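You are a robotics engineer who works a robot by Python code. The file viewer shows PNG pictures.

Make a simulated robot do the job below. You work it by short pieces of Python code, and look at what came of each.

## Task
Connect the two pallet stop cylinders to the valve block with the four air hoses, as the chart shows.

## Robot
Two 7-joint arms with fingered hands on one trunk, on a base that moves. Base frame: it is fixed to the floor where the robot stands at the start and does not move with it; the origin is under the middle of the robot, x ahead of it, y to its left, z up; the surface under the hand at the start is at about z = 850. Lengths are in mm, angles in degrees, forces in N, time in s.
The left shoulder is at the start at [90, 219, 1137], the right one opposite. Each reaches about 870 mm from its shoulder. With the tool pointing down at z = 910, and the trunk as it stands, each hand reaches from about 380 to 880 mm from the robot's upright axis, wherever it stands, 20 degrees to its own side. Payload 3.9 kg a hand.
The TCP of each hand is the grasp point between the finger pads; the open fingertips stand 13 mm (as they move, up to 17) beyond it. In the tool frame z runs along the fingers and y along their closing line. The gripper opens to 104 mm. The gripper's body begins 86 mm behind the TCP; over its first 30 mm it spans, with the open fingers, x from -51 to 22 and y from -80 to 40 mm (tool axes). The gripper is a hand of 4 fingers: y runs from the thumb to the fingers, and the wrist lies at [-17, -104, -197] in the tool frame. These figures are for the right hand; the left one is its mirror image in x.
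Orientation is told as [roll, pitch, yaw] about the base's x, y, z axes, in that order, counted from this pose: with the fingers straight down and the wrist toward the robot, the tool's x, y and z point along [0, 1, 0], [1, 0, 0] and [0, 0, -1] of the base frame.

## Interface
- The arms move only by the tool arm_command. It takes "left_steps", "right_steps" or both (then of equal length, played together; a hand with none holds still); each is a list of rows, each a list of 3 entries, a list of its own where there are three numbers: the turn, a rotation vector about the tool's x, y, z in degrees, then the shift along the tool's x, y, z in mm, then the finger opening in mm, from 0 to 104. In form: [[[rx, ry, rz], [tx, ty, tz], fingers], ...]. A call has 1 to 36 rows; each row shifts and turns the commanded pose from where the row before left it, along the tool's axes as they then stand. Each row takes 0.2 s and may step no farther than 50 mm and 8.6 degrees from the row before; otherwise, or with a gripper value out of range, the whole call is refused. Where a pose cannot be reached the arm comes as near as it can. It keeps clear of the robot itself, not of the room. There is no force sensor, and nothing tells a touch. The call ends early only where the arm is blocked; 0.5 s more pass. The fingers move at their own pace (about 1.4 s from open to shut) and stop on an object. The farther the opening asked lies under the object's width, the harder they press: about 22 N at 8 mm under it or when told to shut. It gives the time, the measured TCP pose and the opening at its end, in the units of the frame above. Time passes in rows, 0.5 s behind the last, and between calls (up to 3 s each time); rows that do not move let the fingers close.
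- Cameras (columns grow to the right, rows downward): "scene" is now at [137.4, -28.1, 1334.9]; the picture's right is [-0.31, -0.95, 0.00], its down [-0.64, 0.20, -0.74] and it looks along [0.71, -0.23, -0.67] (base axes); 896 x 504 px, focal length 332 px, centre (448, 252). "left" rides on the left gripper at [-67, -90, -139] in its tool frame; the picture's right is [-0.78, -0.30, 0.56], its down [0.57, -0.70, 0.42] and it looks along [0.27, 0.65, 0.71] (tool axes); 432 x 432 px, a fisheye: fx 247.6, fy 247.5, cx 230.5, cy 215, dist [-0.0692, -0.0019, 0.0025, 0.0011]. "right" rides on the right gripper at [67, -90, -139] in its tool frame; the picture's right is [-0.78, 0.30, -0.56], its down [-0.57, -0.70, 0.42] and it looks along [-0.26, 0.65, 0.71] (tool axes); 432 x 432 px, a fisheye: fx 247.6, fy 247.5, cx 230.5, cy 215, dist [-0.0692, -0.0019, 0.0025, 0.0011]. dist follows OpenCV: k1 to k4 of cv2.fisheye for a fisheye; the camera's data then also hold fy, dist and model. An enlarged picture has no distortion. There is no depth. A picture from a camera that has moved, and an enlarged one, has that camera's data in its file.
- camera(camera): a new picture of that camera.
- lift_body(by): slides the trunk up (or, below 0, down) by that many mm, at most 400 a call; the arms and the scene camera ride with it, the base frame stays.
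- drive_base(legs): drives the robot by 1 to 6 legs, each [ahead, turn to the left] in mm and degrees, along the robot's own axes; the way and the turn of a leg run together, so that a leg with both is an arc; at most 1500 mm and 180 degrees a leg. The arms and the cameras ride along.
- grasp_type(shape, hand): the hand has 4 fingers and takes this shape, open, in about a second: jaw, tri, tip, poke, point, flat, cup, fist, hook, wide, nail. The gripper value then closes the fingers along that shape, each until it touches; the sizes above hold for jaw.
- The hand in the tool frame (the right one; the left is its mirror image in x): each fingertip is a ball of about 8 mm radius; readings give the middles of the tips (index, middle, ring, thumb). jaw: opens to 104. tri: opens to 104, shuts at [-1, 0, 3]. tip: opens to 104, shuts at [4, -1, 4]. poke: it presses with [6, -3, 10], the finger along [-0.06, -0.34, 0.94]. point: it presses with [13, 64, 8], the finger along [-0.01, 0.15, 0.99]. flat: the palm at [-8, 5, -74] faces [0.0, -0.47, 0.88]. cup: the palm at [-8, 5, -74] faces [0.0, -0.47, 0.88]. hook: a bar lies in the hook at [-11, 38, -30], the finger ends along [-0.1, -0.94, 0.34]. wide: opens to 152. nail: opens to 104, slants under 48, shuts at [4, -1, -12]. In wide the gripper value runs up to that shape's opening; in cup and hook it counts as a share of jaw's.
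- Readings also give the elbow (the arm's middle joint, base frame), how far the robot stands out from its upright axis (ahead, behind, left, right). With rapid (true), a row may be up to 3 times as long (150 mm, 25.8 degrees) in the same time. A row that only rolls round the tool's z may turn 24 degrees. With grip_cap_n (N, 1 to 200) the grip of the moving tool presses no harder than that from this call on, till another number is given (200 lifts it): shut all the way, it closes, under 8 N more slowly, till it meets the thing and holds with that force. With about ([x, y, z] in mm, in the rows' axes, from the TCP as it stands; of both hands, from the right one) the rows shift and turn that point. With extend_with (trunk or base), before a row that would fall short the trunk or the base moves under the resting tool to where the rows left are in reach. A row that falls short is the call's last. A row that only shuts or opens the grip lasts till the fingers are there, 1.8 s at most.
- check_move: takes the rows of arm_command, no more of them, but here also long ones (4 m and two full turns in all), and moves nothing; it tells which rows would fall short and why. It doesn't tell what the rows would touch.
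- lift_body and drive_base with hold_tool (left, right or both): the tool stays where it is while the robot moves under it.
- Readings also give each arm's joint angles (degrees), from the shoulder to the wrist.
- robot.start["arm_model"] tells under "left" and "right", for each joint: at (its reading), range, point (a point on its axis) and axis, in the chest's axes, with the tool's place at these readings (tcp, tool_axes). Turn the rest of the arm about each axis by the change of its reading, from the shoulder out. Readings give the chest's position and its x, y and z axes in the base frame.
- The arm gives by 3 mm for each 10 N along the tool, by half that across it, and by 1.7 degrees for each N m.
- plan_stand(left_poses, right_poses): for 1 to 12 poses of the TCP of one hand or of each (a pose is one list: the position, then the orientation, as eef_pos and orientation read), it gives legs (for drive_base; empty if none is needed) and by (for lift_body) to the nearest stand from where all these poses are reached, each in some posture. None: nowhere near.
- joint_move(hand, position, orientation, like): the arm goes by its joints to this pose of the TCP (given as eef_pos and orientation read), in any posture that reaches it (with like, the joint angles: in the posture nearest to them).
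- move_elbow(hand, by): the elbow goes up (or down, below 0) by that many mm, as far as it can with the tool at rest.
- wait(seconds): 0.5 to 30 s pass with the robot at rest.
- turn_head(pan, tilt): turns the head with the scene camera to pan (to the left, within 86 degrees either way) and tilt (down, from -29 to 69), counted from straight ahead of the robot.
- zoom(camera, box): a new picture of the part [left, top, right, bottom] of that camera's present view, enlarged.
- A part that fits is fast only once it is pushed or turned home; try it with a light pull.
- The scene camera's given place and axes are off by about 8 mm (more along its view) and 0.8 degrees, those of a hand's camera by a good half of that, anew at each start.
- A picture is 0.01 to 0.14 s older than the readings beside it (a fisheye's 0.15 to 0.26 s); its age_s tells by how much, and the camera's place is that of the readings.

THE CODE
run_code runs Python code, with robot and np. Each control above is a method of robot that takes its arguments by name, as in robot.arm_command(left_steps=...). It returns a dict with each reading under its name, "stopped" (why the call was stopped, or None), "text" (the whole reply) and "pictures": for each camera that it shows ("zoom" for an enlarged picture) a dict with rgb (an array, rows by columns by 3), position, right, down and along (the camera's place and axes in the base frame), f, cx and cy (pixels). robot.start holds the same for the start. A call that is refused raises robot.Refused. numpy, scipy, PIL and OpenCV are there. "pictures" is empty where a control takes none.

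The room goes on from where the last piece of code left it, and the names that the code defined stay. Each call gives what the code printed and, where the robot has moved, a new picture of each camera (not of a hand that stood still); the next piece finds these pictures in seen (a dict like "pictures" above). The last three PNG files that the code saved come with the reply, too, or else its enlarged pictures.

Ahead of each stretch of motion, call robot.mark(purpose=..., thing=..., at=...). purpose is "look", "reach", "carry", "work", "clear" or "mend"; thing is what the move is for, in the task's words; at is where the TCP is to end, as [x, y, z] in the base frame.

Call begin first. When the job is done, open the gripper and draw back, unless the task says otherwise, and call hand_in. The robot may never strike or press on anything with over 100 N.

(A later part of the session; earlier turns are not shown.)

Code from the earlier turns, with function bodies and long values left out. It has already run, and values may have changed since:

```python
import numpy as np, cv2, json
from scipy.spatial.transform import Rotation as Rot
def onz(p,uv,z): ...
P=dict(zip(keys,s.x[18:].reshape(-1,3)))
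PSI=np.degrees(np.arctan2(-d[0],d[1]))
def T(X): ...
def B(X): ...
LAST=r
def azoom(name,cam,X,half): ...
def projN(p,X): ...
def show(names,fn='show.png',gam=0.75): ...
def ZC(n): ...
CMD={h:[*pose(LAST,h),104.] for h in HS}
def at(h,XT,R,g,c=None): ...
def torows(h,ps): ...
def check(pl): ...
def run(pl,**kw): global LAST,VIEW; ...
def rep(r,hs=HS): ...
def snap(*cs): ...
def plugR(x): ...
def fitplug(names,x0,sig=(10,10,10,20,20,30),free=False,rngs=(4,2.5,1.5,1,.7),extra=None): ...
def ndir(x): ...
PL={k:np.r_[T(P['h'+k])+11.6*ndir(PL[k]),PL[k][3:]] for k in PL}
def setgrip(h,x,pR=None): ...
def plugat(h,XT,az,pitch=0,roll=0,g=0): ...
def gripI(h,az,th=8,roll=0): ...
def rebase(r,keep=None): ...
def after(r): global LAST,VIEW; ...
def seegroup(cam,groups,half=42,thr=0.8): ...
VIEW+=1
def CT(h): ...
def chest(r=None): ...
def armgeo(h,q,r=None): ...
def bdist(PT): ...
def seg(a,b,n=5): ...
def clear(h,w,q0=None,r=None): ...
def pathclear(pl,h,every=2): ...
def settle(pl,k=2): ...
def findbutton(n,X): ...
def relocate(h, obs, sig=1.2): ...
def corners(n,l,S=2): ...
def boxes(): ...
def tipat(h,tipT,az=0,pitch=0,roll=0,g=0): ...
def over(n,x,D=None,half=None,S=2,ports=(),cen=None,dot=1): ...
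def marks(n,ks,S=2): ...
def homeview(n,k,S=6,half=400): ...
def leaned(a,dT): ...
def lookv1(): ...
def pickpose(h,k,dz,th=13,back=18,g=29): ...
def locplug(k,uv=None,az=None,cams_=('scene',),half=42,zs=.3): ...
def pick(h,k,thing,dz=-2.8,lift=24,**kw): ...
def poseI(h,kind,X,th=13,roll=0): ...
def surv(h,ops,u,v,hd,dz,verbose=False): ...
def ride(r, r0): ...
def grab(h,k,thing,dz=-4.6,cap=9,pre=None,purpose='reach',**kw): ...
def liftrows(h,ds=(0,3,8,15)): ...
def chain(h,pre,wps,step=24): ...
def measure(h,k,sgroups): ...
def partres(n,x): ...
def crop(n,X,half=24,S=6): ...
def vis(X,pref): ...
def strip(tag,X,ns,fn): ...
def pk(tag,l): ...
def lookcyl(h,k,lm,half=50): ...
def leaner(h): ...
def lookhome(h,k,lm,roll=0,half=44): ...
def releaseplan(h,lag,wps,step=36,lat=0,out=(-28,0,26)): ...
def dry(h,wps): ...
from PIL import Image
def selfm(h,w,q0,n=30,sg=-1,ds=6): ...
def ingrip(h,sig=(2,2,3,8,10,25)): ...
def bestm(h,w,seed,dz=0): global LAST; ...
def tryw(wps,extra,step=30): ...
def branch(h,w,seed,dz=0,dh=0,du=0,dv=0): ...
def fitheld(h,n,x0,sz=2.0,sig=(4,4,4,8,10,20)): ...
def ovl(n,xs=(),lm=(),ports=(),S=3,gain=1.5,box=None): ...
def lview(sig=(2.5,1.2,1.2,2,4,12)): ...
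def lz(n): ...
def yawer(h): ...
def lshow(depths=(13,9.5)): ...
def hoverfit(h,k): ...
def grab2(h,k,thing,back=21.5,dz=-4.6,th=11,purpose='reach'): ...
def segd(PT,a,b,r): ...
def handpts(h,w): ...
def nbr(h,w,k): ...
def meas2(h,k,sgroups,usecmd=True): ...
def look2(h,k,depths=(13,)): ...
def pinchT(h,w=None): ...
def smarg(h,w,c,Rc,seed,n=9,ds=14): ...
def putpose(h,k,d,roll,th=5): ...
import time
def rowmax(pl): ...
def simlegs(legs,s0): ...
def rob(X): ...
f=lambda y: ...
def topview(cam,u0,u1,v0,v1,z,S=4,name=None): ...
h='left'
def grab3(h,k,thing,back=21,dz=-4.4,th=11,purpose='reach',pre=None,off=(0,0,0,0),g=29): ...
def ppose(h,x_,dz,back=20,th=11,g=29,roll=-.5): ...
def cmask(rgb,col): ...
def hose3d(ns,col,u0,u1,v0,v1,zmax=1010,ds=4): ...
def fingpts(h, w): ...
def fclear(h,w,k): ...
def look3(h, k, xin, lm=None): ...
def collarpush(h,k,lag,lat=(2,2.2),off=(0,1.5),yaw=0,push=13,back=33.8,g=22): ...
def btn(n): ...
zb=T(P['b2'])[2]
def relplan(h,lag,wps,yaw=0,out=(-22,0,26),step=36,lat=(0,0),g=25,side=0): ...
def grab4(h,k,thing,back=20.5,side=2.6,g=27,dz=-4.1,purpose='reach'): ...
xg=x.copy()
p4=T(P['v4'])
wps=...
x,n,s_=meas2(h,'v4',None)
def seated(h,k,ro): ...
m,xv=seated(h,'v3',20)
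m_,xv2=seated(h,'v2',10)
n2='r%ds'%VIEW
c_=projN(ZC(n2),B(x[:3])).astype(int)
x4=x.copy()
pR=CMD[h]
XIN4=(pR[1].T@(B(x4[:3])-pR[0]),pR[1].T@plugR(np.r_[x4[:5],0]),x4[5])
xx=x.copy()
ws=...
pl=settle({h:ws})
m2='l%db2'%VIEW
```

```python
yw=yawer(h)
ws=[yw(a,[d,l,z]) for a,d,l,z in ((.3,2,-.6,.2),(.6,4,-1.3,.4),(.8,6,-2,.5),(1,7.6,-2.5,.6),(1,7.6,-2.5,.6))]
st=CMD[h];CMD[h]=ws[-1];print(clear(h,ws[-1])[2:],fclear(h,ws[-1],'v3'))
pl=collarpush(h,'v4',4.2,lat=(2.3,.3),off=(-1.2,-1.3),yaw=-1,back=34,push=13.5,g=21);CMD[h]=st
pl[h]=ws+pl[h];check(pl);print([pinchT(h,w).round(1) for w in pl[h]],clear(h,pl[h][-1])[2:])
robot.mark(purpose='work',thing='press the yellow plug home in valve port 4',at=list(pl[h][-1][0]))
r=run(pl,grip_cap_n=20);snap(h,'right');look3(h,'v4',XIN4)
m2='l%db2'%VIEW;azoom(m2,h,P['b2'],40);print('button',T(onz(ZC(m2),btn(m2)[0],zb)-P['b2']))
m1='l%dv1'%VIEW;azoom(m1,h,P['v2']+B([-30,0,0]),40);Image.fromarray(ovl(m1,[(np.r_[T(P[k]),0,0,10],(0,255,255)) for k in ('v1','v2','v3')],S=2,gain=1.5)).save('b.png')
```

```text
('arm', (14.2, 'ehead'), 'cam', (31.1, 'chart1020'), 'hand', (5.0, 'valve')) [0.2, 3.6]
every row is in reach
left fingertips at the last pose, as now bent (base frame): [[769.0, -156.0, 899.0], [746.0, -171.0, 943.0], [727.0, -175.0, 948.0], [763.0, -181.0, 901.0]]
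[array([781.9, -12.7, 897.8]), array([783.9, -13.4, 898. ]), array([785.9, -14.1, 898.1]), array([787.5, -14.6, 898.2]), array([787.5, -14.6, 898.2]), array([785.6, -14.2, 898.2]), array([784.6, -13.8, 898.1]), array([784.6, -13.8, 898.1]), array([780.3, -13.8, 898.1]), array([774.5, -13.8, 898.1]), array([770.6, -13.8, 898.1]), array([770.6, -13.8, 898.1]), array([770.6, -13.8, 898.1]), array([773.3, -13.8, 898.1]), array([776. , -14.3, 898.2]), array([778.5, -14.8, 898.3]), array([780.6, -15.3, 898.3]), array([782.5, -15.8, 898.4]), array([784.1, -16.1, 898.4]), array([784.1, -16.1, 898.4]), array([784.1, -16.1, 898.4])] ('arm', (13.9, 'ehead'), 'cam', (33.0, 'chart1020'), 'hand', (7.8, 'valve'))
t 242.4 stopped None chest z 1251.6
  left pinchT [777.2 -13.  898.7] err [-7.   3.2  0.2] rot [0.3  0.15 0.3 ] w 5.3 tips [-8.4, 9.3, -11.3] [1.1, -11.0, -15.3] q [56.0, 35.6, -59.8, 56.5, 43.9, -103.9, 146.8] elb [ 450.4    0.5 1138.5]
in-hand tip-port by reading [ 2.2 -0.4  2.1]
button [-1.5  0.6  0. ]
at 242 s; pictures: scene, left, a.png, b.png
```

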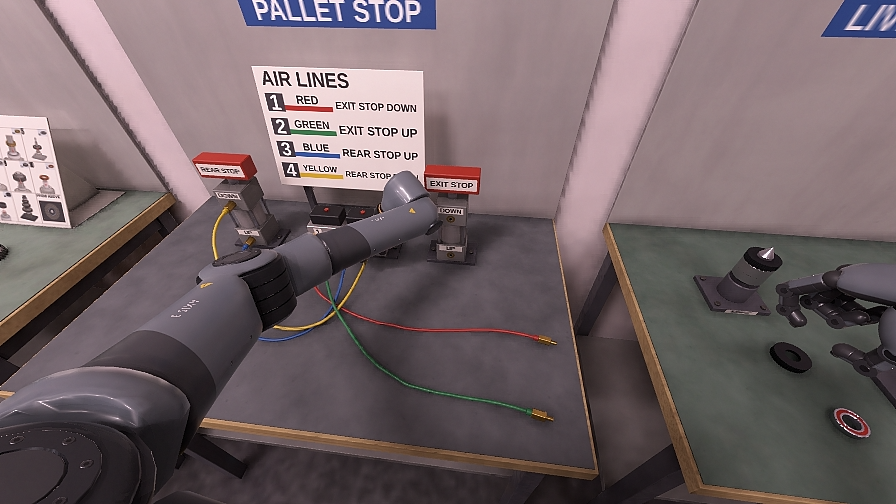

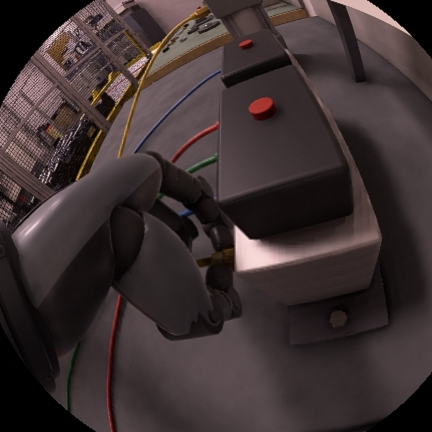

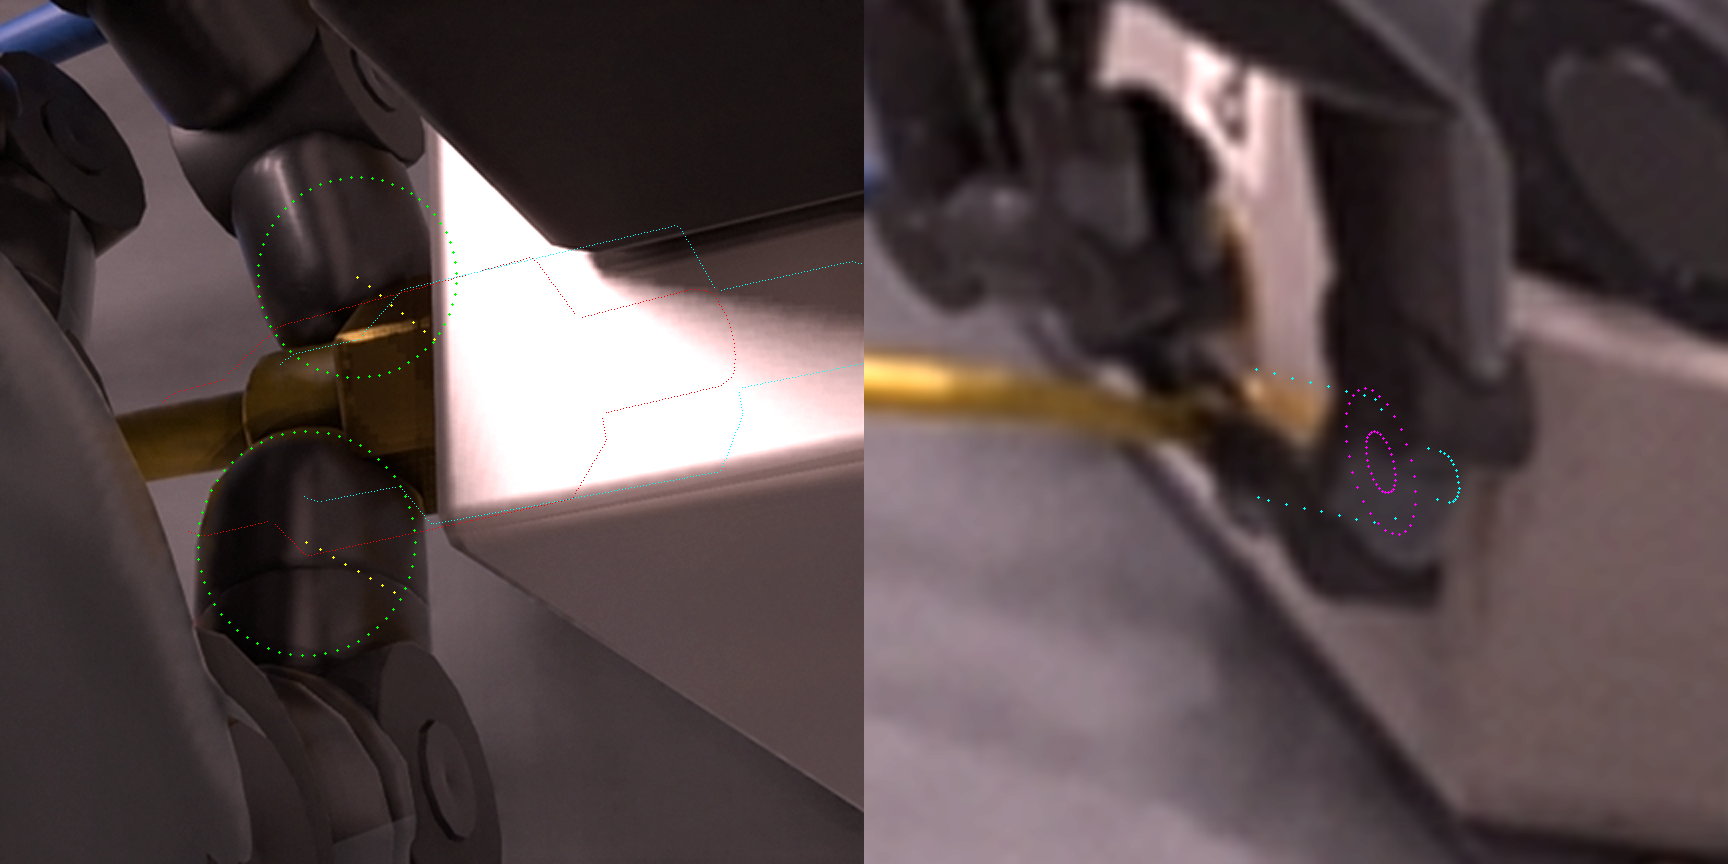

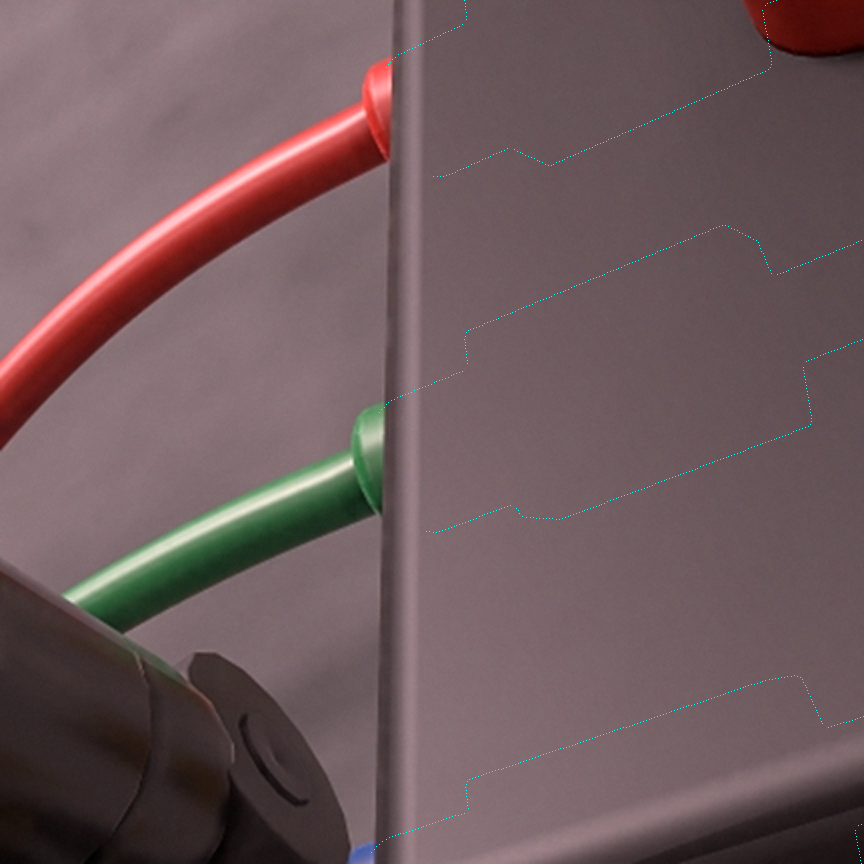

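```python
snap('scene');seegroup('scene',[['eU']]);ims=locplug('grnR',uv=np.array([540,415.]),az=-98)+locplug('redR',uv=np.array([544,341.]),az=-100);PL['grnR'][4:]=0
wy=ppose(h,PL['grnR']+[-2.5,0,0,0,0,0],24,20,g=27,roll=1)
pl=settle(relplan(h,6.5,[at(h,[680,-60,960],gripI(h,-8,8,0),27),at(h,[520,-300,935],gripI(h,-68,11,0),27),wy],yaw=-3,out=(-22,-2,26),step=38,lat=(2.5,-.2),g=24,side=-2));rowmax(pl);check(pl);pathclear(pl,h,1)
show(ims,'a.png',1)
```

```text
s81eU eU 0.96 [ 0.5 -0.2]
VN ('scene', 81) [-0.19  0.05  0.   -0.01 -0.02  0.  ] res [-0.  0.]
grnR [ 448.8 -414.6  857.4 -100.1   -2.    -2.1] [147] 0.44
redR [ 599.8 -437.2  857.4 -100.3   -2.3   -0.9] [132] 0.4
left 31 max turn 7.3 shift 38.3
every row is in reach
left fingertips at the last pose, as now bent (base frame): [[374.0, -479.0, 882.0], [367.0, -451.0, 924.0], [368.0, -431.0, 926.0], [355.0, -467.0, 884.0]]
clear {'arm': (17.3, 'ehead'), 'cam': (35.0, 'ehead'), 'hand': (10.2, 'valve')} ik err 0 end q [ -6.   5. -61. 113. -33. -84.  70.]
at 242 s; pictures: scene, a.png
```

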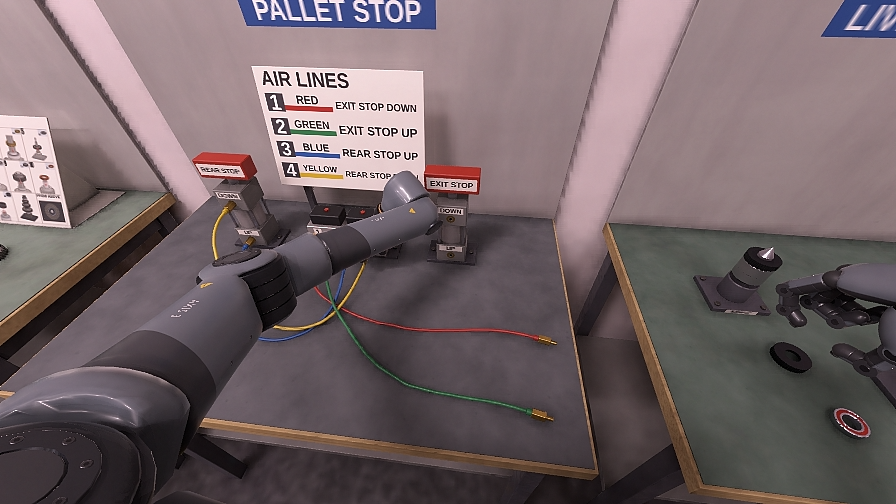

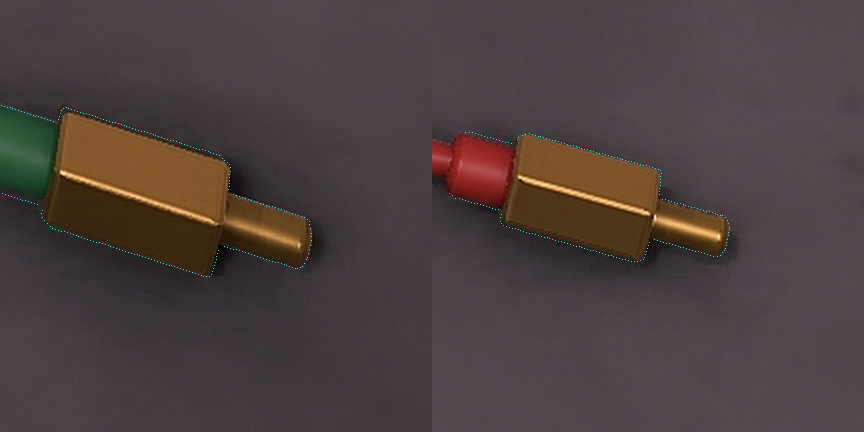

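```python
rows=pl[h]
robot.mark(purpose='work',thing='light pull on the yellow plug, then let go',at=list(rows[5][0]))
r=run({h:rows[:6]},grip_cap_n=7)
robot.mark(purpose='reach',thing='green hose, right plug',at=list(ppose(h,PL['grnR'],0)[0]))
r=run({h:rows[6:]});snap()
x,im=hoverfit(h,'grnR');Image.fromarray(im).save('b.png')
azoom('sh','scene',P['v3']+B([-15,-20,0]),42);Image.fromarray(np.hstack([homeview('sh','v3'),homeview('sh','v4')])).save('a.png')
```

```text
t 244.9 stopped None chest z 1248.8
  left pinchT [773.1 -15.8 902.1] err [-0.5 -0.1  2.8] rot [ 0.15 -0.01  0.1 ] w 23.6 tips [-10.1, 18.7, -12.4] [0.4, -19.1, -13.6] q [55.6, 38.2, -60.8, 61.5, 45.7, -105.0, 148.9] elb [ 450.7   15.9 1141.6]
t 250.0 stopped None chest z 1250.3
  left pinchT [ 450.9 -394.4  880.8] err [ 1.2  0.5 -0.8] rot [ 0.11 -0.19  0.08] w 26.5 tips [-9.3, 19.7, -11.5] [-1.3, -22.2, -12.9] q [49.7, 30.3, -95.4, 123.1, 7.6, -93.2, 123.9] elb [ 423.1   -8.8 1087.5]
[ 448.8 -414.6  857.4 -100.1    0.     0. ] [ 448.8 -415.4  857.3 -101.6    1.4   -0.6] [239] 0.53
crop [1994 1145]
crop [2642 1196]
at 250 s; pictures: scene, left, b.png, a.png
```

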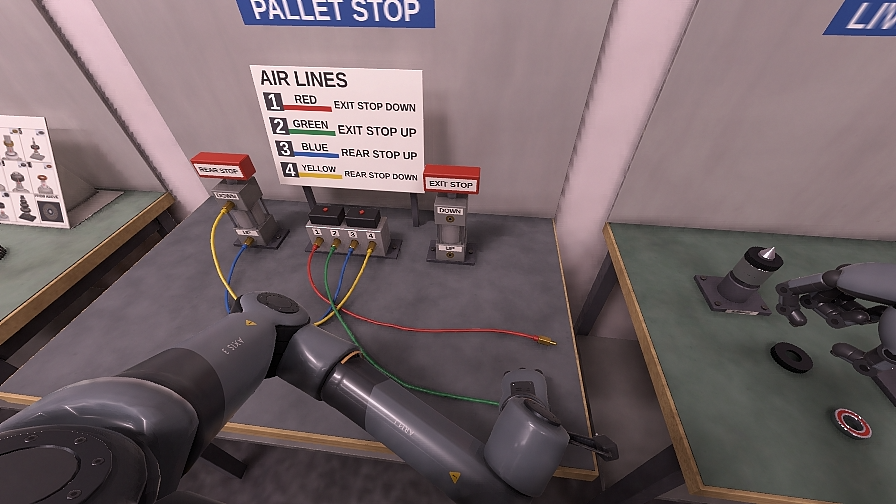

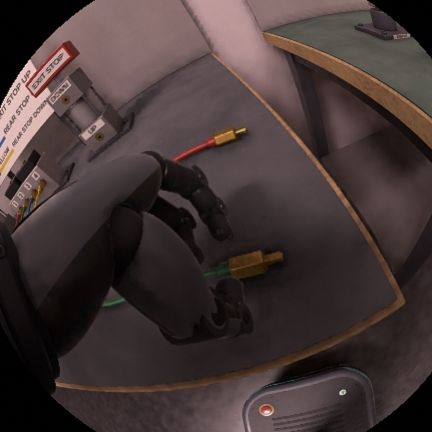

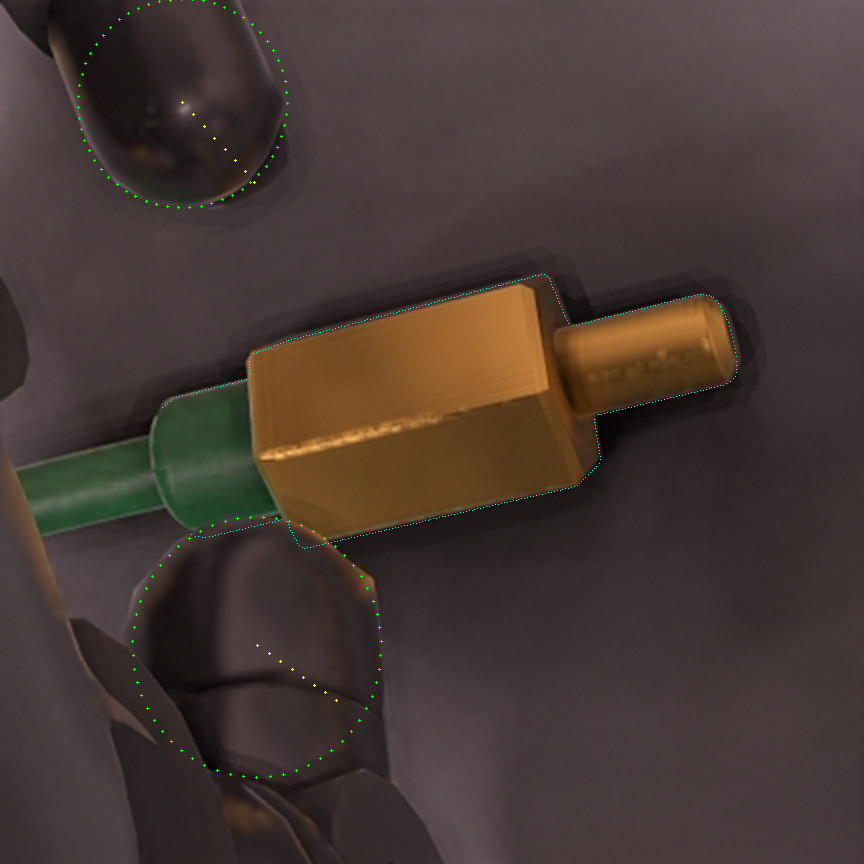

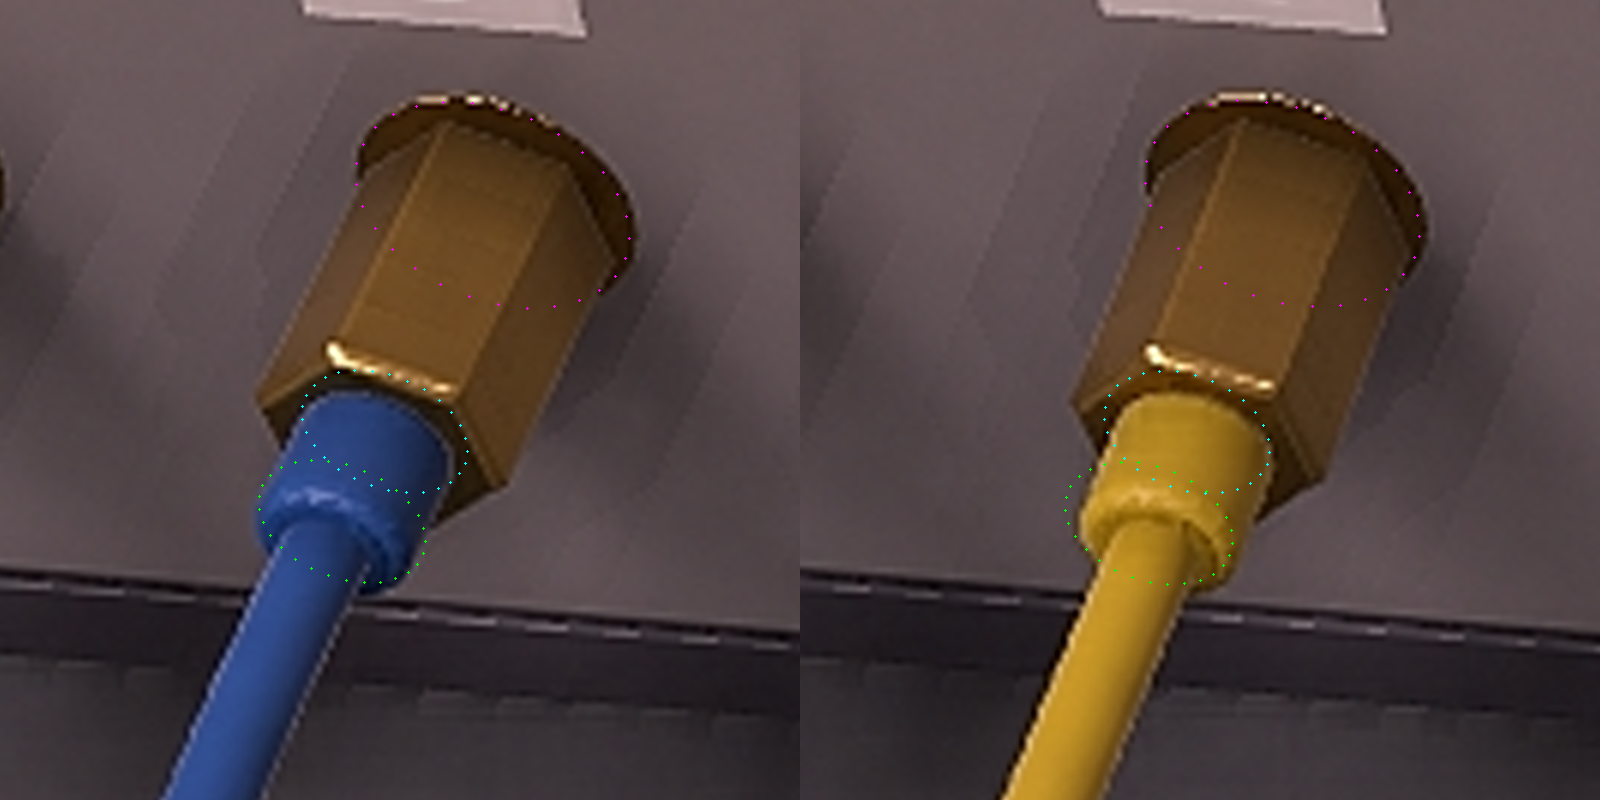

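```python
PL['grnR']=np.r_[x[:4],0,0];x=grab4(h,'grnR','green hose, right plug')
xg=x.copy();xg[4]=4;setgrip(h,xg);pU=T(P['eU'])
for roll in (-6,0,6,12):
  for pit in (0,4):
    s=''
    for d in (-27,-3):
        w=plugat(h,pU+[d,0,0],0,pit,-roll);o=clear(h,w,[70,35,-80,65,45,-101,155]);C,r_=fingpts(h,w);s+=' | %d arm %s cam %s hand %s low %.0f'%(d,o[3],o[5],o[7],(C[:,2]-r_).min())
    print('up',roll,'pitch',pit,s)
azoom('sE','scene',P['eU']+B([20,-30,-20]),42)
P['boltER']=P['eU']+B([38.1,-49.9,-17.1]);P['pERt']=P['eU']+B([.5,-61.4,-22])
Image.fromarray(np.hstack([marks('lEp',['boltER','pERt']),ovl('sE',[],['boltER','pERt'],['eU'],S=2,gain=1.3)[:864,450:1450]])).save('b.png')
```

```text
t 252.2 stopped None chest z 1250.3
  left pinchT [ 449.9 -395.2  857.7] err [-0.4 -0.4  4.2] rot [-0.1  -0.1   0.12] w 17.3 tips [-7.8, 12.0, -11.9] [-1.4, -19.7, -14.0] q [48.3, 30.3, -97.2, 119.7, 4.9, -88.8, 123.7] elb [ 420.3   -8.6 1079.2]
t 253.1 stopped None chest z 1251.5
  left pinchT [ 448.7 -395.3  857.3] err [-1.6 -0.6  3.8] rot [0.   0.   0.12] w 12.7 tips [-8.0, 9.9, -14.0] [0.5, -16.5, -14.7] q [48.3, 30.2, -97.2, 119.6, 5.0, -88.8, 123.7] elb [ 420.3   -7.5 1080.7]
[ 443.3 -413.4  853.8 -105.5    0.8   11.5] [226] 0.5
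  tips in plug frame [array([-19.6,  13.1,   2. ]), array([-19.6, -14.6,   1.6])] origin in tool [-22.   -8.6  -9.2] dir [-0.936 -0.308  0.173] roll 11.5
up -6 pitch 0  | -27 arm (42.0, 'eup') cam (24.6, 'eup') hand (27.6, 'elo') low 874 | -3 arm (35.7, 'eup') cam (24.6, 'eup') hand (4.4, 'elo') low 874
up -6 pitch 4  | -27 arm (48.4, 'eup') cam (24.6, 'eup') hand (28.0, 'elo') low 873 | -3 arm (35.2, 'eup') cam (24.6, 'eup') hand (4.6, 'elo') low 873
up 0 pitch 0  | -27 arm (35.5, 'eup') cam (11.2, 'eup') hand (25.7, 'emid') low 875 | -3 arm (21.6, 'eup') cam (11.2, 'eup') hand (4.3, 'elo') low 875
up 0 pitch 4  | -27 arm (43.1, 'eup') cam (10.9, 'ehead') hand (28.1, 'elo') low 873 | -3 arm (22.1, 'eup') cam (10.7, 'ehead') hand (4.7, 'elo') low 873
up 6 pitch 0  | -27 arm (32.5, 'ehead') cam (-2.7, 'eup') hand (23.9, 'emid') low 873 | -3 arm (9.0, 'eup') cam (-2.7, 'eup') hand (2.2, 'emid') low 873
up 6 pitch 4  | -27 arm (40.4, 'eup') cam (-2.7, 'eup') hand (28.1, 'elo') low 872 | -3 arm (16.7, 'eup') cam (-2.7, 'eup') hand (4.7, 'elo') low 872
up 12 pitch 0  | -27 arm (24.2, 'ehead') cam (-14.6, 'eup') hand (21.8, 'eup') low 871 | -3 arm (2.8, 'ehead') cam (-14.6, 'eup') hand (-1.1, 'eup') low 871
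up 12 pitch 4  | -27 arm (37.0, 'ehead') cam (-12.5, 'eup') hand (27.0, 'eup') low 870 | -3 arm (13.2, 'ehead') cam (-12.5, 'eup') hand (4.7, 'elo') low 870
lEp boltER [439.4 335. ]
lEp pERt [556.8 548. ]
at 253 s; pictures: scene, left, a.png, b.png
```

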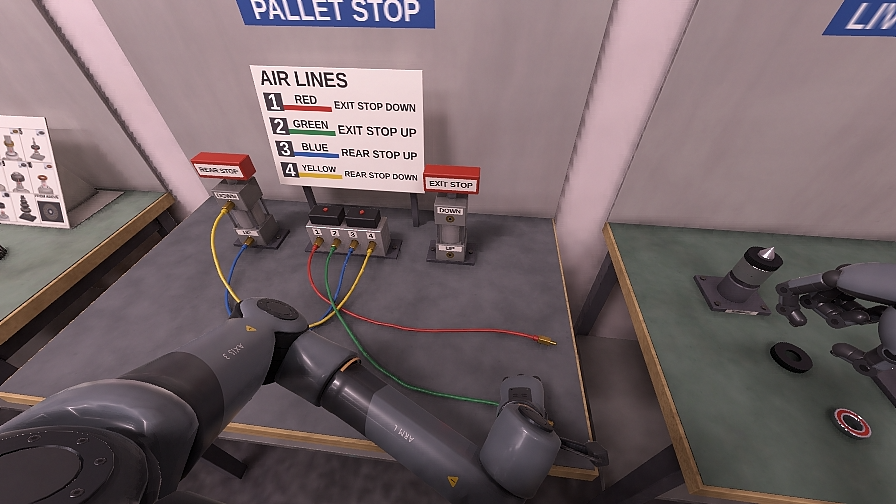

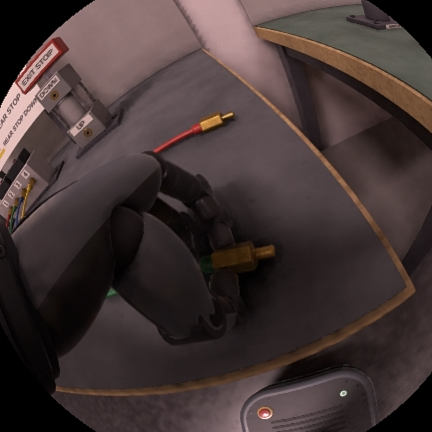

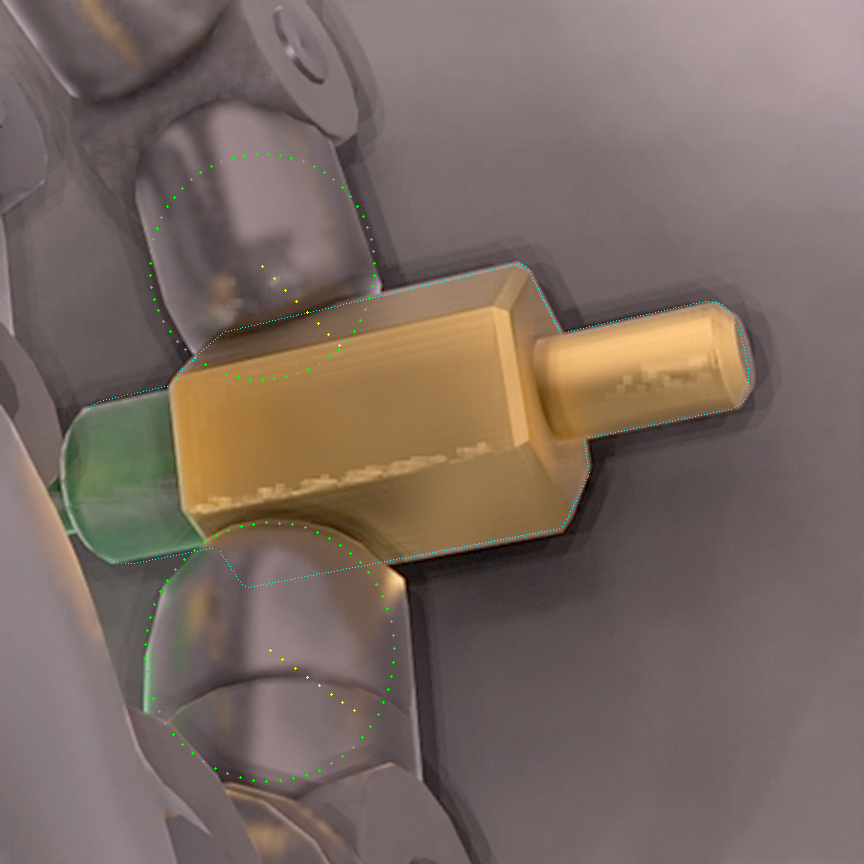

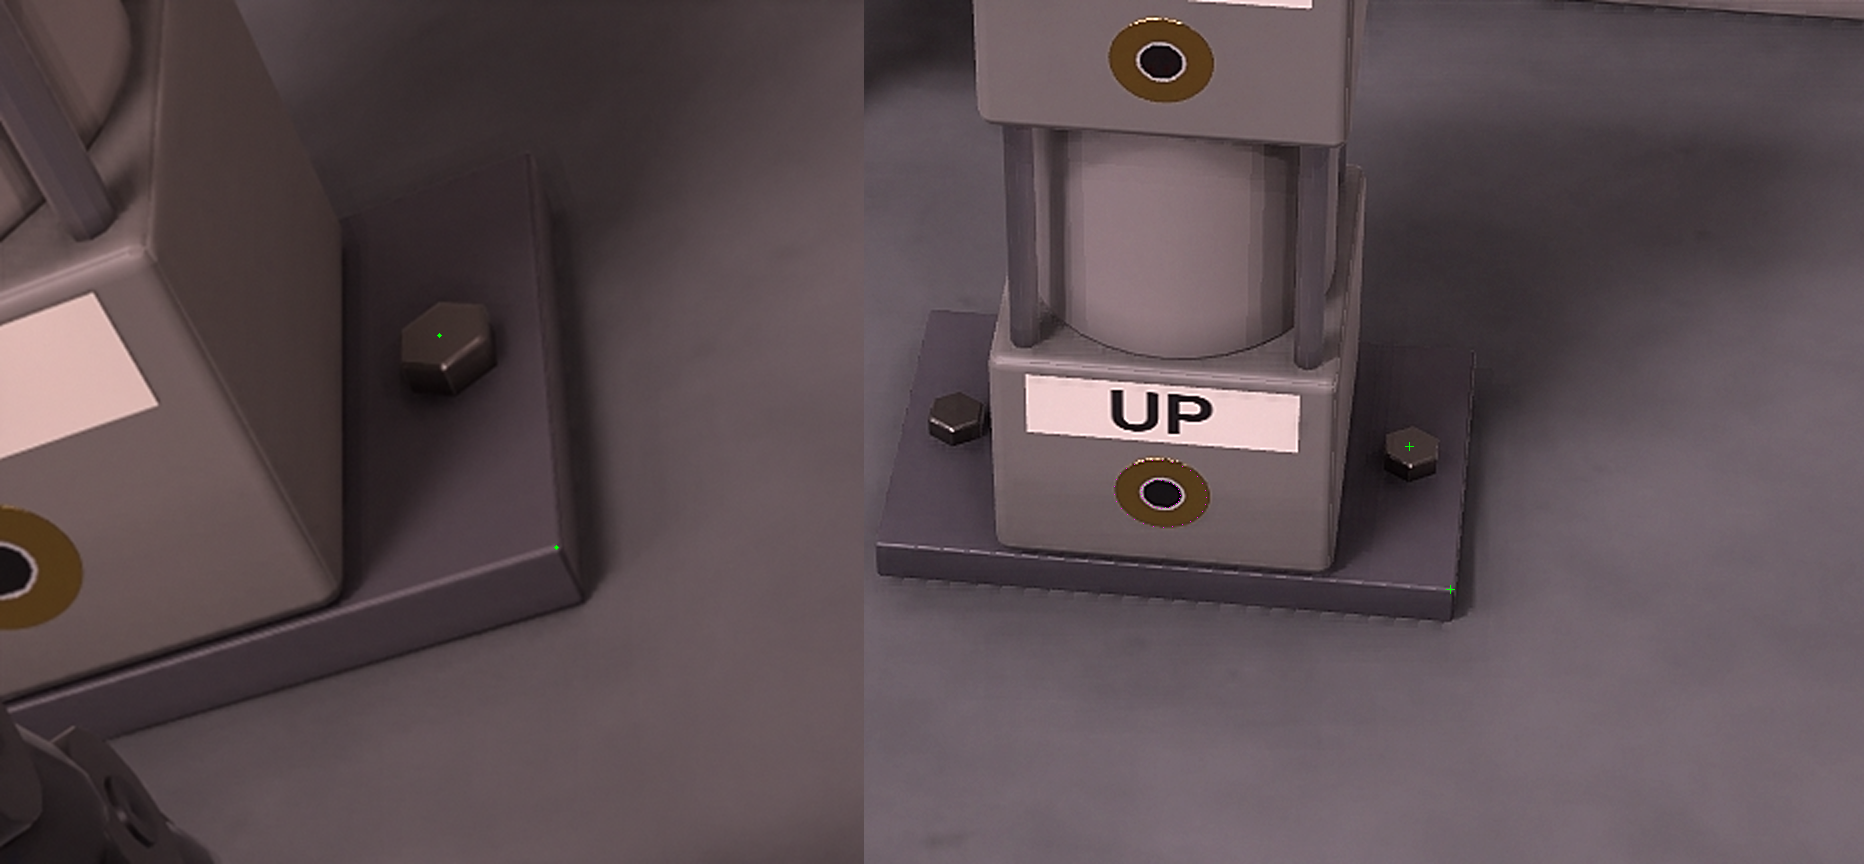

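```python
P['boltER']=P['eU']+B([38.1,-50.4,-17.1])
wps=[plugat(h,[475,-392,895],-98),plugat(h,[610,-305,920],-58,0,2),plugat(h,[722,-238,900],-20,0,6),plugat(h,pU+[-27,0,0],0,1,6)]
pl=settle(chain(h,liftrows(h,(1,4,9,15)),wps,step=33));rowmax(pl);check(pl);pathclear(pl,h,1)
print(robot.check_move(left_steps=torows(h,pl[h][:-2]+[plugat(h,pU+[8,0,0],0,1,6)]))['text'][:200])
print(robot.check_move(left_steps=torows(h,pl[h][:-2]+[plugat(h,pU+[-27,0,0],4,4,8)]))['text'][:200])
```

```text
left 30 max turn 6.4 shift 24.6
every row is in reach
left fingertips at the last pose, as now bent (base frame): [[706.0, -338.0, 886.0], [683.0, -358.0, 921.0], [663.0, -364.0, 925.0], [701.0, -365.0, 882.0]]
clear {'arm': (43.4, 'eup'), 'cam': (24.6, 'eup'), 'hand': (27.7, 'elo')} ik err 0 end q [  72.   -1.  -83.   18.   58. -100.  154.]
left hand would fall short: row 29 (row 29: the arm is stretched; short by 31.0 mm and 0.0 degrees; the last pose is in reach with the trunk moved by -100.0 mm; with extend_with the robot looks for a 
every row is in reach
left fingertips at the last pose, as now bent (base frame): [[705.0, -339.0, 886.0], [681.0, -362.0, 918.0], [662.0, -370.0, 921.0], [702.0, -366.0, 881.0]]
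at 253 s; pictures: scene
```

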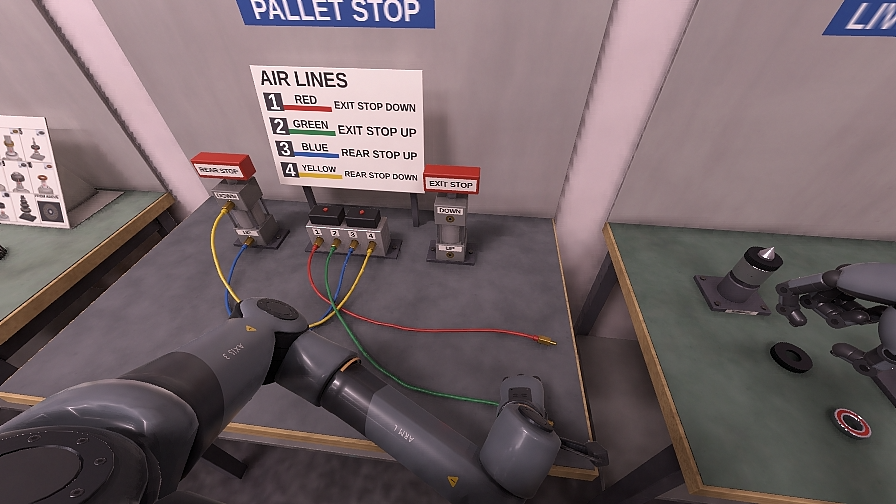

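```python
pE=T(P['eD']);c0,Rc0=chest(None);bx=np.r_[LAST['robot x, y, heading'][:2],0]
ops2=[('eU-',plugat(h,pU+[-30,0,0],2,4,6)),('eU',plugat(h,pU+[6,0,0],0,-2,6)),('red',ppose(h,PL['redR'],0)),('eD-',plugat(h,pE+[-30,0,0],2,4,-14)),('eD',plugat(h,pE+[6,0,0],0,-3,-14))]
for fw,dh,dz in ((0,0,0),(40,0,0),(60,0,0),(80,0,0),(60,5,0),(80,6,0),(0,0,-80),(0,0,-130),(40,0,-60),(50,4,-60)):
    Q=Rot.from_euler('z',dh,degrees=True).as_matrix();c=bx+Q@(c0-bx)+fw*Rc0[:,0]*[1,1,0]+[0,0,dz]
    o=[smarg(h,w,c,Q@Rc0,[20,50,-70,120,0,-90,110] if nm=='red' else [70,25,-80,50,65,-100,155],n=6,ds=18) for nm,w in ops2]
    print(fw,dh,dz,[(nm,round(a[0]),round(a[2]),round(a[1][3])) for (nm,w),a in zip(ops2,o)])
```

```text
0 0 0 [('eU-', 12, 13, 18), ('eU', -48, -48, 36), ('red', 45, 11, 99), ('eD-', 5, 2, 73), ('eD', 22, 9, 45)]
40 0 0 [('eU-', -1, -1, 58), ('eU', 13, 12, 16), ('red', 39, 12, 105), ('eD-', -13, -13, 87), ('eD', 16, 7, 66)]
60 0 0 [('eU-', -25, -25, 66), ('eU', 8, 9, 47), ('red', 36, 12, 108), ('eD-', -31, -31, 93), ('eD', 11, 7, 74)]
80 0 0 [('eU-', -50, -50, 73), ('eU', 4, 1, 57), ('red', 33, 12, 111), ('eD-', -48, -48, 99), ('eD', 11, 3, 80)]
60 5 0 [('eU-', 3, 1, 40), ('eU', 16, 13, 25), ('red', 39, 11, 104), ('eD-', -16, -16, 87), ('eD', 16, 8, 65)]
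80 6 0 [('eU-', -21, -21, 64), ('eU', 9, 12, 42), ('red', 37, 11, 106), ('eD-', -31, -31, 92), ('eD', 12, 7, 72)]
0 0 -80 [('eU-', 5, 3, 53), ('eU', -27, -27, 45), ('red', 36, 12, 108), ('eD-', 9, 4, 73), ('eD', 21, 7, 48)]
0 0 -130 [('eU-', 5, 1, 58), ('eU', -4, -4, 25), ('red', 31, 12, 113), ('eD-', 13, 6, 72), ('eD', 17, 6, 45)]
40 0 -60 [('eU-', -31, -31, 69), ('eU', 11, 5, 46), ('red', 32, 12, 112), ('eD-', -24, -24, 90), ('eD', 16, 6, 68)]
50 4 -60 [('eU-', -25, -25, 66), ('eU', 13, 6, 42), ('red', 32, 12, 112), ('eD-', -21, -21, 88), ('eD', 17, 6, 65)]
at 253 s; pictures: none, as the robot has not moved
```

```python
ops2=[('eU-',plugat(h,pU+[-30,0,0],0,2,5)),('eU',plugat(h,pU+[4,0,0],0,-1,5)),('red',ppose(h,PL['redR'],0)),('eD-',plugat(h,pE+[-30,0,0],0,2,-14)),('eD',plugat(h,pE+[6,0,0],0,-3,-14))]
res=[];t0=time.time()
for fw in (-20,0,20,40):
  for dh in (0,-8,-16):
    for dz in (-60,0,60,120):
      Q=Rot.from_euler('z',dh,degrees=True).as_matrix();Qh=Rot.from_euler('z',dh/2,degrees=True).as_matrix();c=bx+Q@(c0-bx)+fw*Qh@Rc0[:,0]*[1,1,0]+[0,0,dz]
      o=[smarg(h,w,c,Q@Rc0,[20,50,-70,120,0,-90,110] if nm=='red' else [70,25,-80,50,65,-100,155],n=6,ds=18) for nm,w in ops2]
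      res.append((min(o[0][0],o[1][0]),min(o[3][0],o[4][0]),fw,dh,dz,[(round(a[0]),round(a[2]),round(a[1][3])) for a in o]))
for a in sorted(res,key=lambda a:-a[0])[:8]:print(np.round(a[:2]),*a[2:])
print()
for a in sorted(res,key=lambda a:-min(a[:2]))[:8]:print(np.round(a[:2]),*a[2:])
print()
for a in sorted(res,key=lambda a:-a[1])[:5]:print(np.round(a[:2]),*a[2:])
```

```text
[16.  1.] 40 -16 120 [(16, 12, 42), (19, 12, 22), (48, 12, 92), (1, 0, 92), (6, 2, 79)]
[15.  1.] 0 -16 60 [(15, 13, 39), (15, 13, 19), (43, 12, 97), (1, 0, 88), (12, 9, 72)]
[10.  0.] 40 -8 60 [(10, 6, 44), (16, 13, 18), (42, 12, 102), (0, 0, 91), (10, 8, 75)]
[9. 0.] 20 -16 60 [(9, 3, 49), (18, 11, 28), (42, 12, 100), (0, 0, 94), (8, 8, 79)]
[ 5. 11.] -20 -8 -60 [(5, 3, 58), (19, 13, 25), (35, 12, 109), (11, 7, 77), (20, 7, 56)]
[4. 3.] 0 -8 0 [(4, 2, 40), (15, 13, 30), (39, 12, 105), (3, 1, 84), (16, 7, 63)]
[ 4. 12.] 20 0 -60 [(4, 1, 61), (14, 10, 37), (34, 12, 109), (12, 3, 79), (18, 7, 59)]
[3. 1.] 40 0 0 [(3, 1, 42), (12, 13, 14), (39, 12, 105), (1, 0, 86), (16, 7, 66)]

[ 5. 11.] -20 -8 -60 [(5, 3, 58), (19, 13, 25), (35, 12, 109), (11, 7, 77), (20, 7, 56)]
[ 4. 12.] 20 0 -60 [(4, 1, 61), (14, 10, 37), (34, 12, 109), (12, 3, 79), (18, 7, 59)]
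[4. 3.] 0 -8 0 [(4, 2, 40), (15, 13, 30), (39, 12, 105), (3, 1, 84), (16, 7, 63)]
[2. 9.] 0 -8 -60 [(2, 1, 67), (10, 6, 48), (31, 12, 113), (9, 3, 84), (16, 6, 65)]
[15.  1.] 0 -16 60 [(15, 13, 39), (15, 13, 19), (43, 12, 97), (1, 0, 88), (12, 9, 72)]
[3. 1.] 40 0 0 [(3, 1, 42), (12, 13, 14), (39, 12, 105), (1, 0, 86), (16, 7, 66)]
[16.  1.] 40 -16 120 [(16, 12, 42), (19, 12, 22), (48, 12, 92), (1, 0, 92), (6, 2, 79)]
[2. 0.] -20 -16 0 [(2, 1, 63), (11, 13, 42), (37, 12, 107), (0, 0, 88), (14, 7, 68)]

[-50.  15.] -20 0 -60 [(13, 12, 36), (-50, -50, 36), (40, 12, 104), (15, 7, 64), (17, 13, 23)]
[-409.   14.] -20 -8 120 [(-345, -345, 2), (-409, -409, 2), (49, 12, 79), (14, 13, 46), (24, 13, 32)]
[-10.  13.] 0 0 -60 [(6, 6, 50), (-10, -10, 26), (37, 12, 106), (13, 7, 72), (22, 7, 48)]
[-157.   12.] 0 0 0 [(12, 13, 17), (-157, -157, 2), (45, 11, 99), (12, 7, 70), (22, 9, 45)]
[ 4. 12.] 20 0 -60 [(4, 1, 61), (14, 10, 37), (34, 12, 109), (12, 3, 79), (18, 7, 59)]
at 253 s; pictures: none, as the robot has not moved
```

```python
ops2=[('eU-',plugat(h,pU+[-28,0,0],0,2,0)),('eU',plugat(h,pU+[4,0,0],0,0,0)),('eD-',plugat(h,pE+[-28,0,0],0,2,-16)),('eD',plugat(h,pE+[6,0,0],0,-3,-16))]
res=[]
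for fw in (0,15,30,45):
  for dh in (0,-5,-10,-15):
    for dz in (-40,0,40):
      Q=Rot.from_euler('z',dh,degrees=True).as_matrix();Qh=Rot.from_euler('z',dh/2,degrees=True).as_matrix();c=bx+Q@(c0-bx)+fw*Qh@Rc0[:,0]*[1,1,0]+[0,0,dz]
      o=[smarg(h,w,c,Q@Rc0,[70,25,-80,50,65,-100,155],n=7,ds=16) for nm,w in ops2]
      res.append((min(o[0][0],o[1][0]),min(o[2][0],o[3][0]),fw,dh,dz,[(round(a[0]),round(a[2]),round(a[1][3])) for a in o]))
for a in sorted(res,key=lambda a:-min(a[:2]))[:10]:print(np.round(a[:2]),*a[2:])
print()
for a in [a for a in res if a[4]==0]:print(np.round(a[:2]),*a[2:])
```

```text
[10.  8.] 0 -5 0 [(10, 9, 36), (16, 15, 29), (8, 4, 79), (18, 9, 58)]
[ 6. 11.] 15 0 -40 [(6, 3, 59), (15, 14, 37), (11, 5, 77), (20, 8, 57)]
[5. 7.] 15 -5 0 [(5, 4, 45), (13, 15, 22), (7, 2, 84), (15, 9, 65)]
[ 4. 10.] 0 -5 -40 [(4, 2, 62), (14, 14, 43), (10, 5, 79), (20, 7, 60)]
[13.  4.] 0 -10 40 [(13, 13, 37), (17, 15, 20), (4, 1, 84), (15, 9, 65)]
[13.  4.] 15 -5 40 [(13, 14, 35), (19, 15, 21), (4, 1, 82), (16, 9, 63)]
[7. 3.] 30 0 0 [(7, 5, 42), (14, 15, 18), (3, 1, 83), (15, 9, 63)]
[4. 3.] 0 -10 0 [(4, 2, 48), (11, 15, 27), (3, 2, 87), (16, 9, 67)]
[13.  1.] 0 -15 40 [(13, 8, 47), (18, 15, 28), (1, 0, 89), (13, 9, 73)]
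[12.  1.] 15 -10 40 [(12, 8, 45), (17, 15, 24), (1, 0, 88), (14, 9, 71)]

[-144.   10.] 0 0 0 [(13, 15, 23), (-144, -144, 2), (10, 9, 70), (21, 9, 46)]
[10.  8.] 0 -5 0 [(10, 9, 36), (16, 15, 29), (8, 4, 79), (18, 9, 58)]
[4. 3.] 0 -10 0 [(4, 2, 48), (11, 15, 27), (3, 2, 87), (16, 9, 67)]
[2. 0.] 0 -15 0 [(2, 1, 56), (6, 10, 60), (0, 0, 92), (14, 9, 75)]
[-3.  9.] 15 0 0 [(10, 11, 33), (-3, -3, 24), (9, 4, 77), (18, 9, 55)]
[5. 7.] 15 -5 0 [(5, 4, 45), (13, 15, 22), (7, 2, 84), (15, 9, 65)]
[3. 0.] 15 -10 0 [(3, 1, 54), (7, 11, 38), (0, 0, 91), (13, 9, 73)]
[ 0. -4.] 15 -15 0 [(0, 0, 78), (4, 3, 65), (-4, -4, 97), (11, 9, 81)]
[7. 3.] 30 0 0 [(7, 5, 42), (14, 15, 18), (3, 1, 83), (15, 9, 63)]
[3. 1.] 30 -5 0 [(3, 1, 51), (8, 15, 34), (1, 0, 90), (13, 9, 72)]
[ 0. -8.] 30 -10 0 [(0, 0, 76), (4, 4, 63), (-8, -8, 96), (12, 9, 78)]
[-14. -14.] 30 -15 0 [(-14, -14, 82), (2, 1, 72), (-14, -14, 101), (9, 7, 85)]
[5. 1.] 45 0 0 [(5, 1, 48), (10, 15, 29), (1, 0, 88), (14, 9, 69)]
[  0. -10.] 45 -5 0 [(0, 0, 74), (4, 4, 43), (-10, -10, 94), (12, 8, 77)]
[-16. -19.] 45 -10 0 [(-16, -16, 81), (2, 1, 70), (-19, -19, 100), (9, 5, 84)]
[-27. -24.] 45 -15 0 [(-27, -27, 87), (0, 0, 76), (-24, -24, 105), (6, 2, 90)]
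at 253 s; pictures: none, as the robot has not moved
```

```python
robot.mark(purpose='carry',thing='green hose, right plug to EXIT STOP UP',at=list(plugat(h,pU,0,1,0)[0]))
pl=chain(h,liftrows(h,(1,4,9,15)),[plugat(h,[458,-402,884],-101)],step=14);r=run(pl,grip_cap_n=20)
r0=LAST;r=robot.drive_base(legs=[[0,-5]],hold_tool='left');after(r);print(r['stopped'],T(np.r_[r['robot x, y, heading'][:2],0]),r['robot x, y, heading'][2]-PSI);rep(r,[h])
rebase(r,keep=h);snap(h);x=ingrip(h)
```

```text
t 255.1 stopped None chest z 1250.3
  left pinchT [ 463.5 -384.6  886.4] err [-0.  -1.6  1.2] rot [ 0.3  -0.03  0.29] w 11.1 tips [-7.6, 10.1, -12.8] [-0.1, -17.3, -13.8] q [50.1, 29.7, -93.8, 122.0, 9.9, -97.8, 122.8] elb [ 426.   -13.1 1088.4]
None [  88.  -281.3    0. ] -11.87193210172093
t 256.8 stopped None chest z 1250.3
  left pinchT [ 463.  -382.6  885.6] err [-0.5  0.4  0.4] rot [ 0.21 -0.14  0.19] w 11.1 tips [-7.6, 10.1, -12.8] [-0.1, -17.3, -13.8] q [48.3, 34.6, -93.6, 125.3, 8.9, -99.3, 125.7] elb [ 443.6  -16.6 1090.3]
[ 458.5 -402.2  882.4 -100.1   -0.6   15.6] [246] 0.46
  tips in plug frame [array([-19.7,  13. ,   3.3]), array([-18.9, -15.4,   3.2])] origin in tool [-22.   -8.1  -7.5] dir [-0.947 -0.293  0.129] roll 15.6
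at 257 s; pictures: scene, right, left, a.png
```

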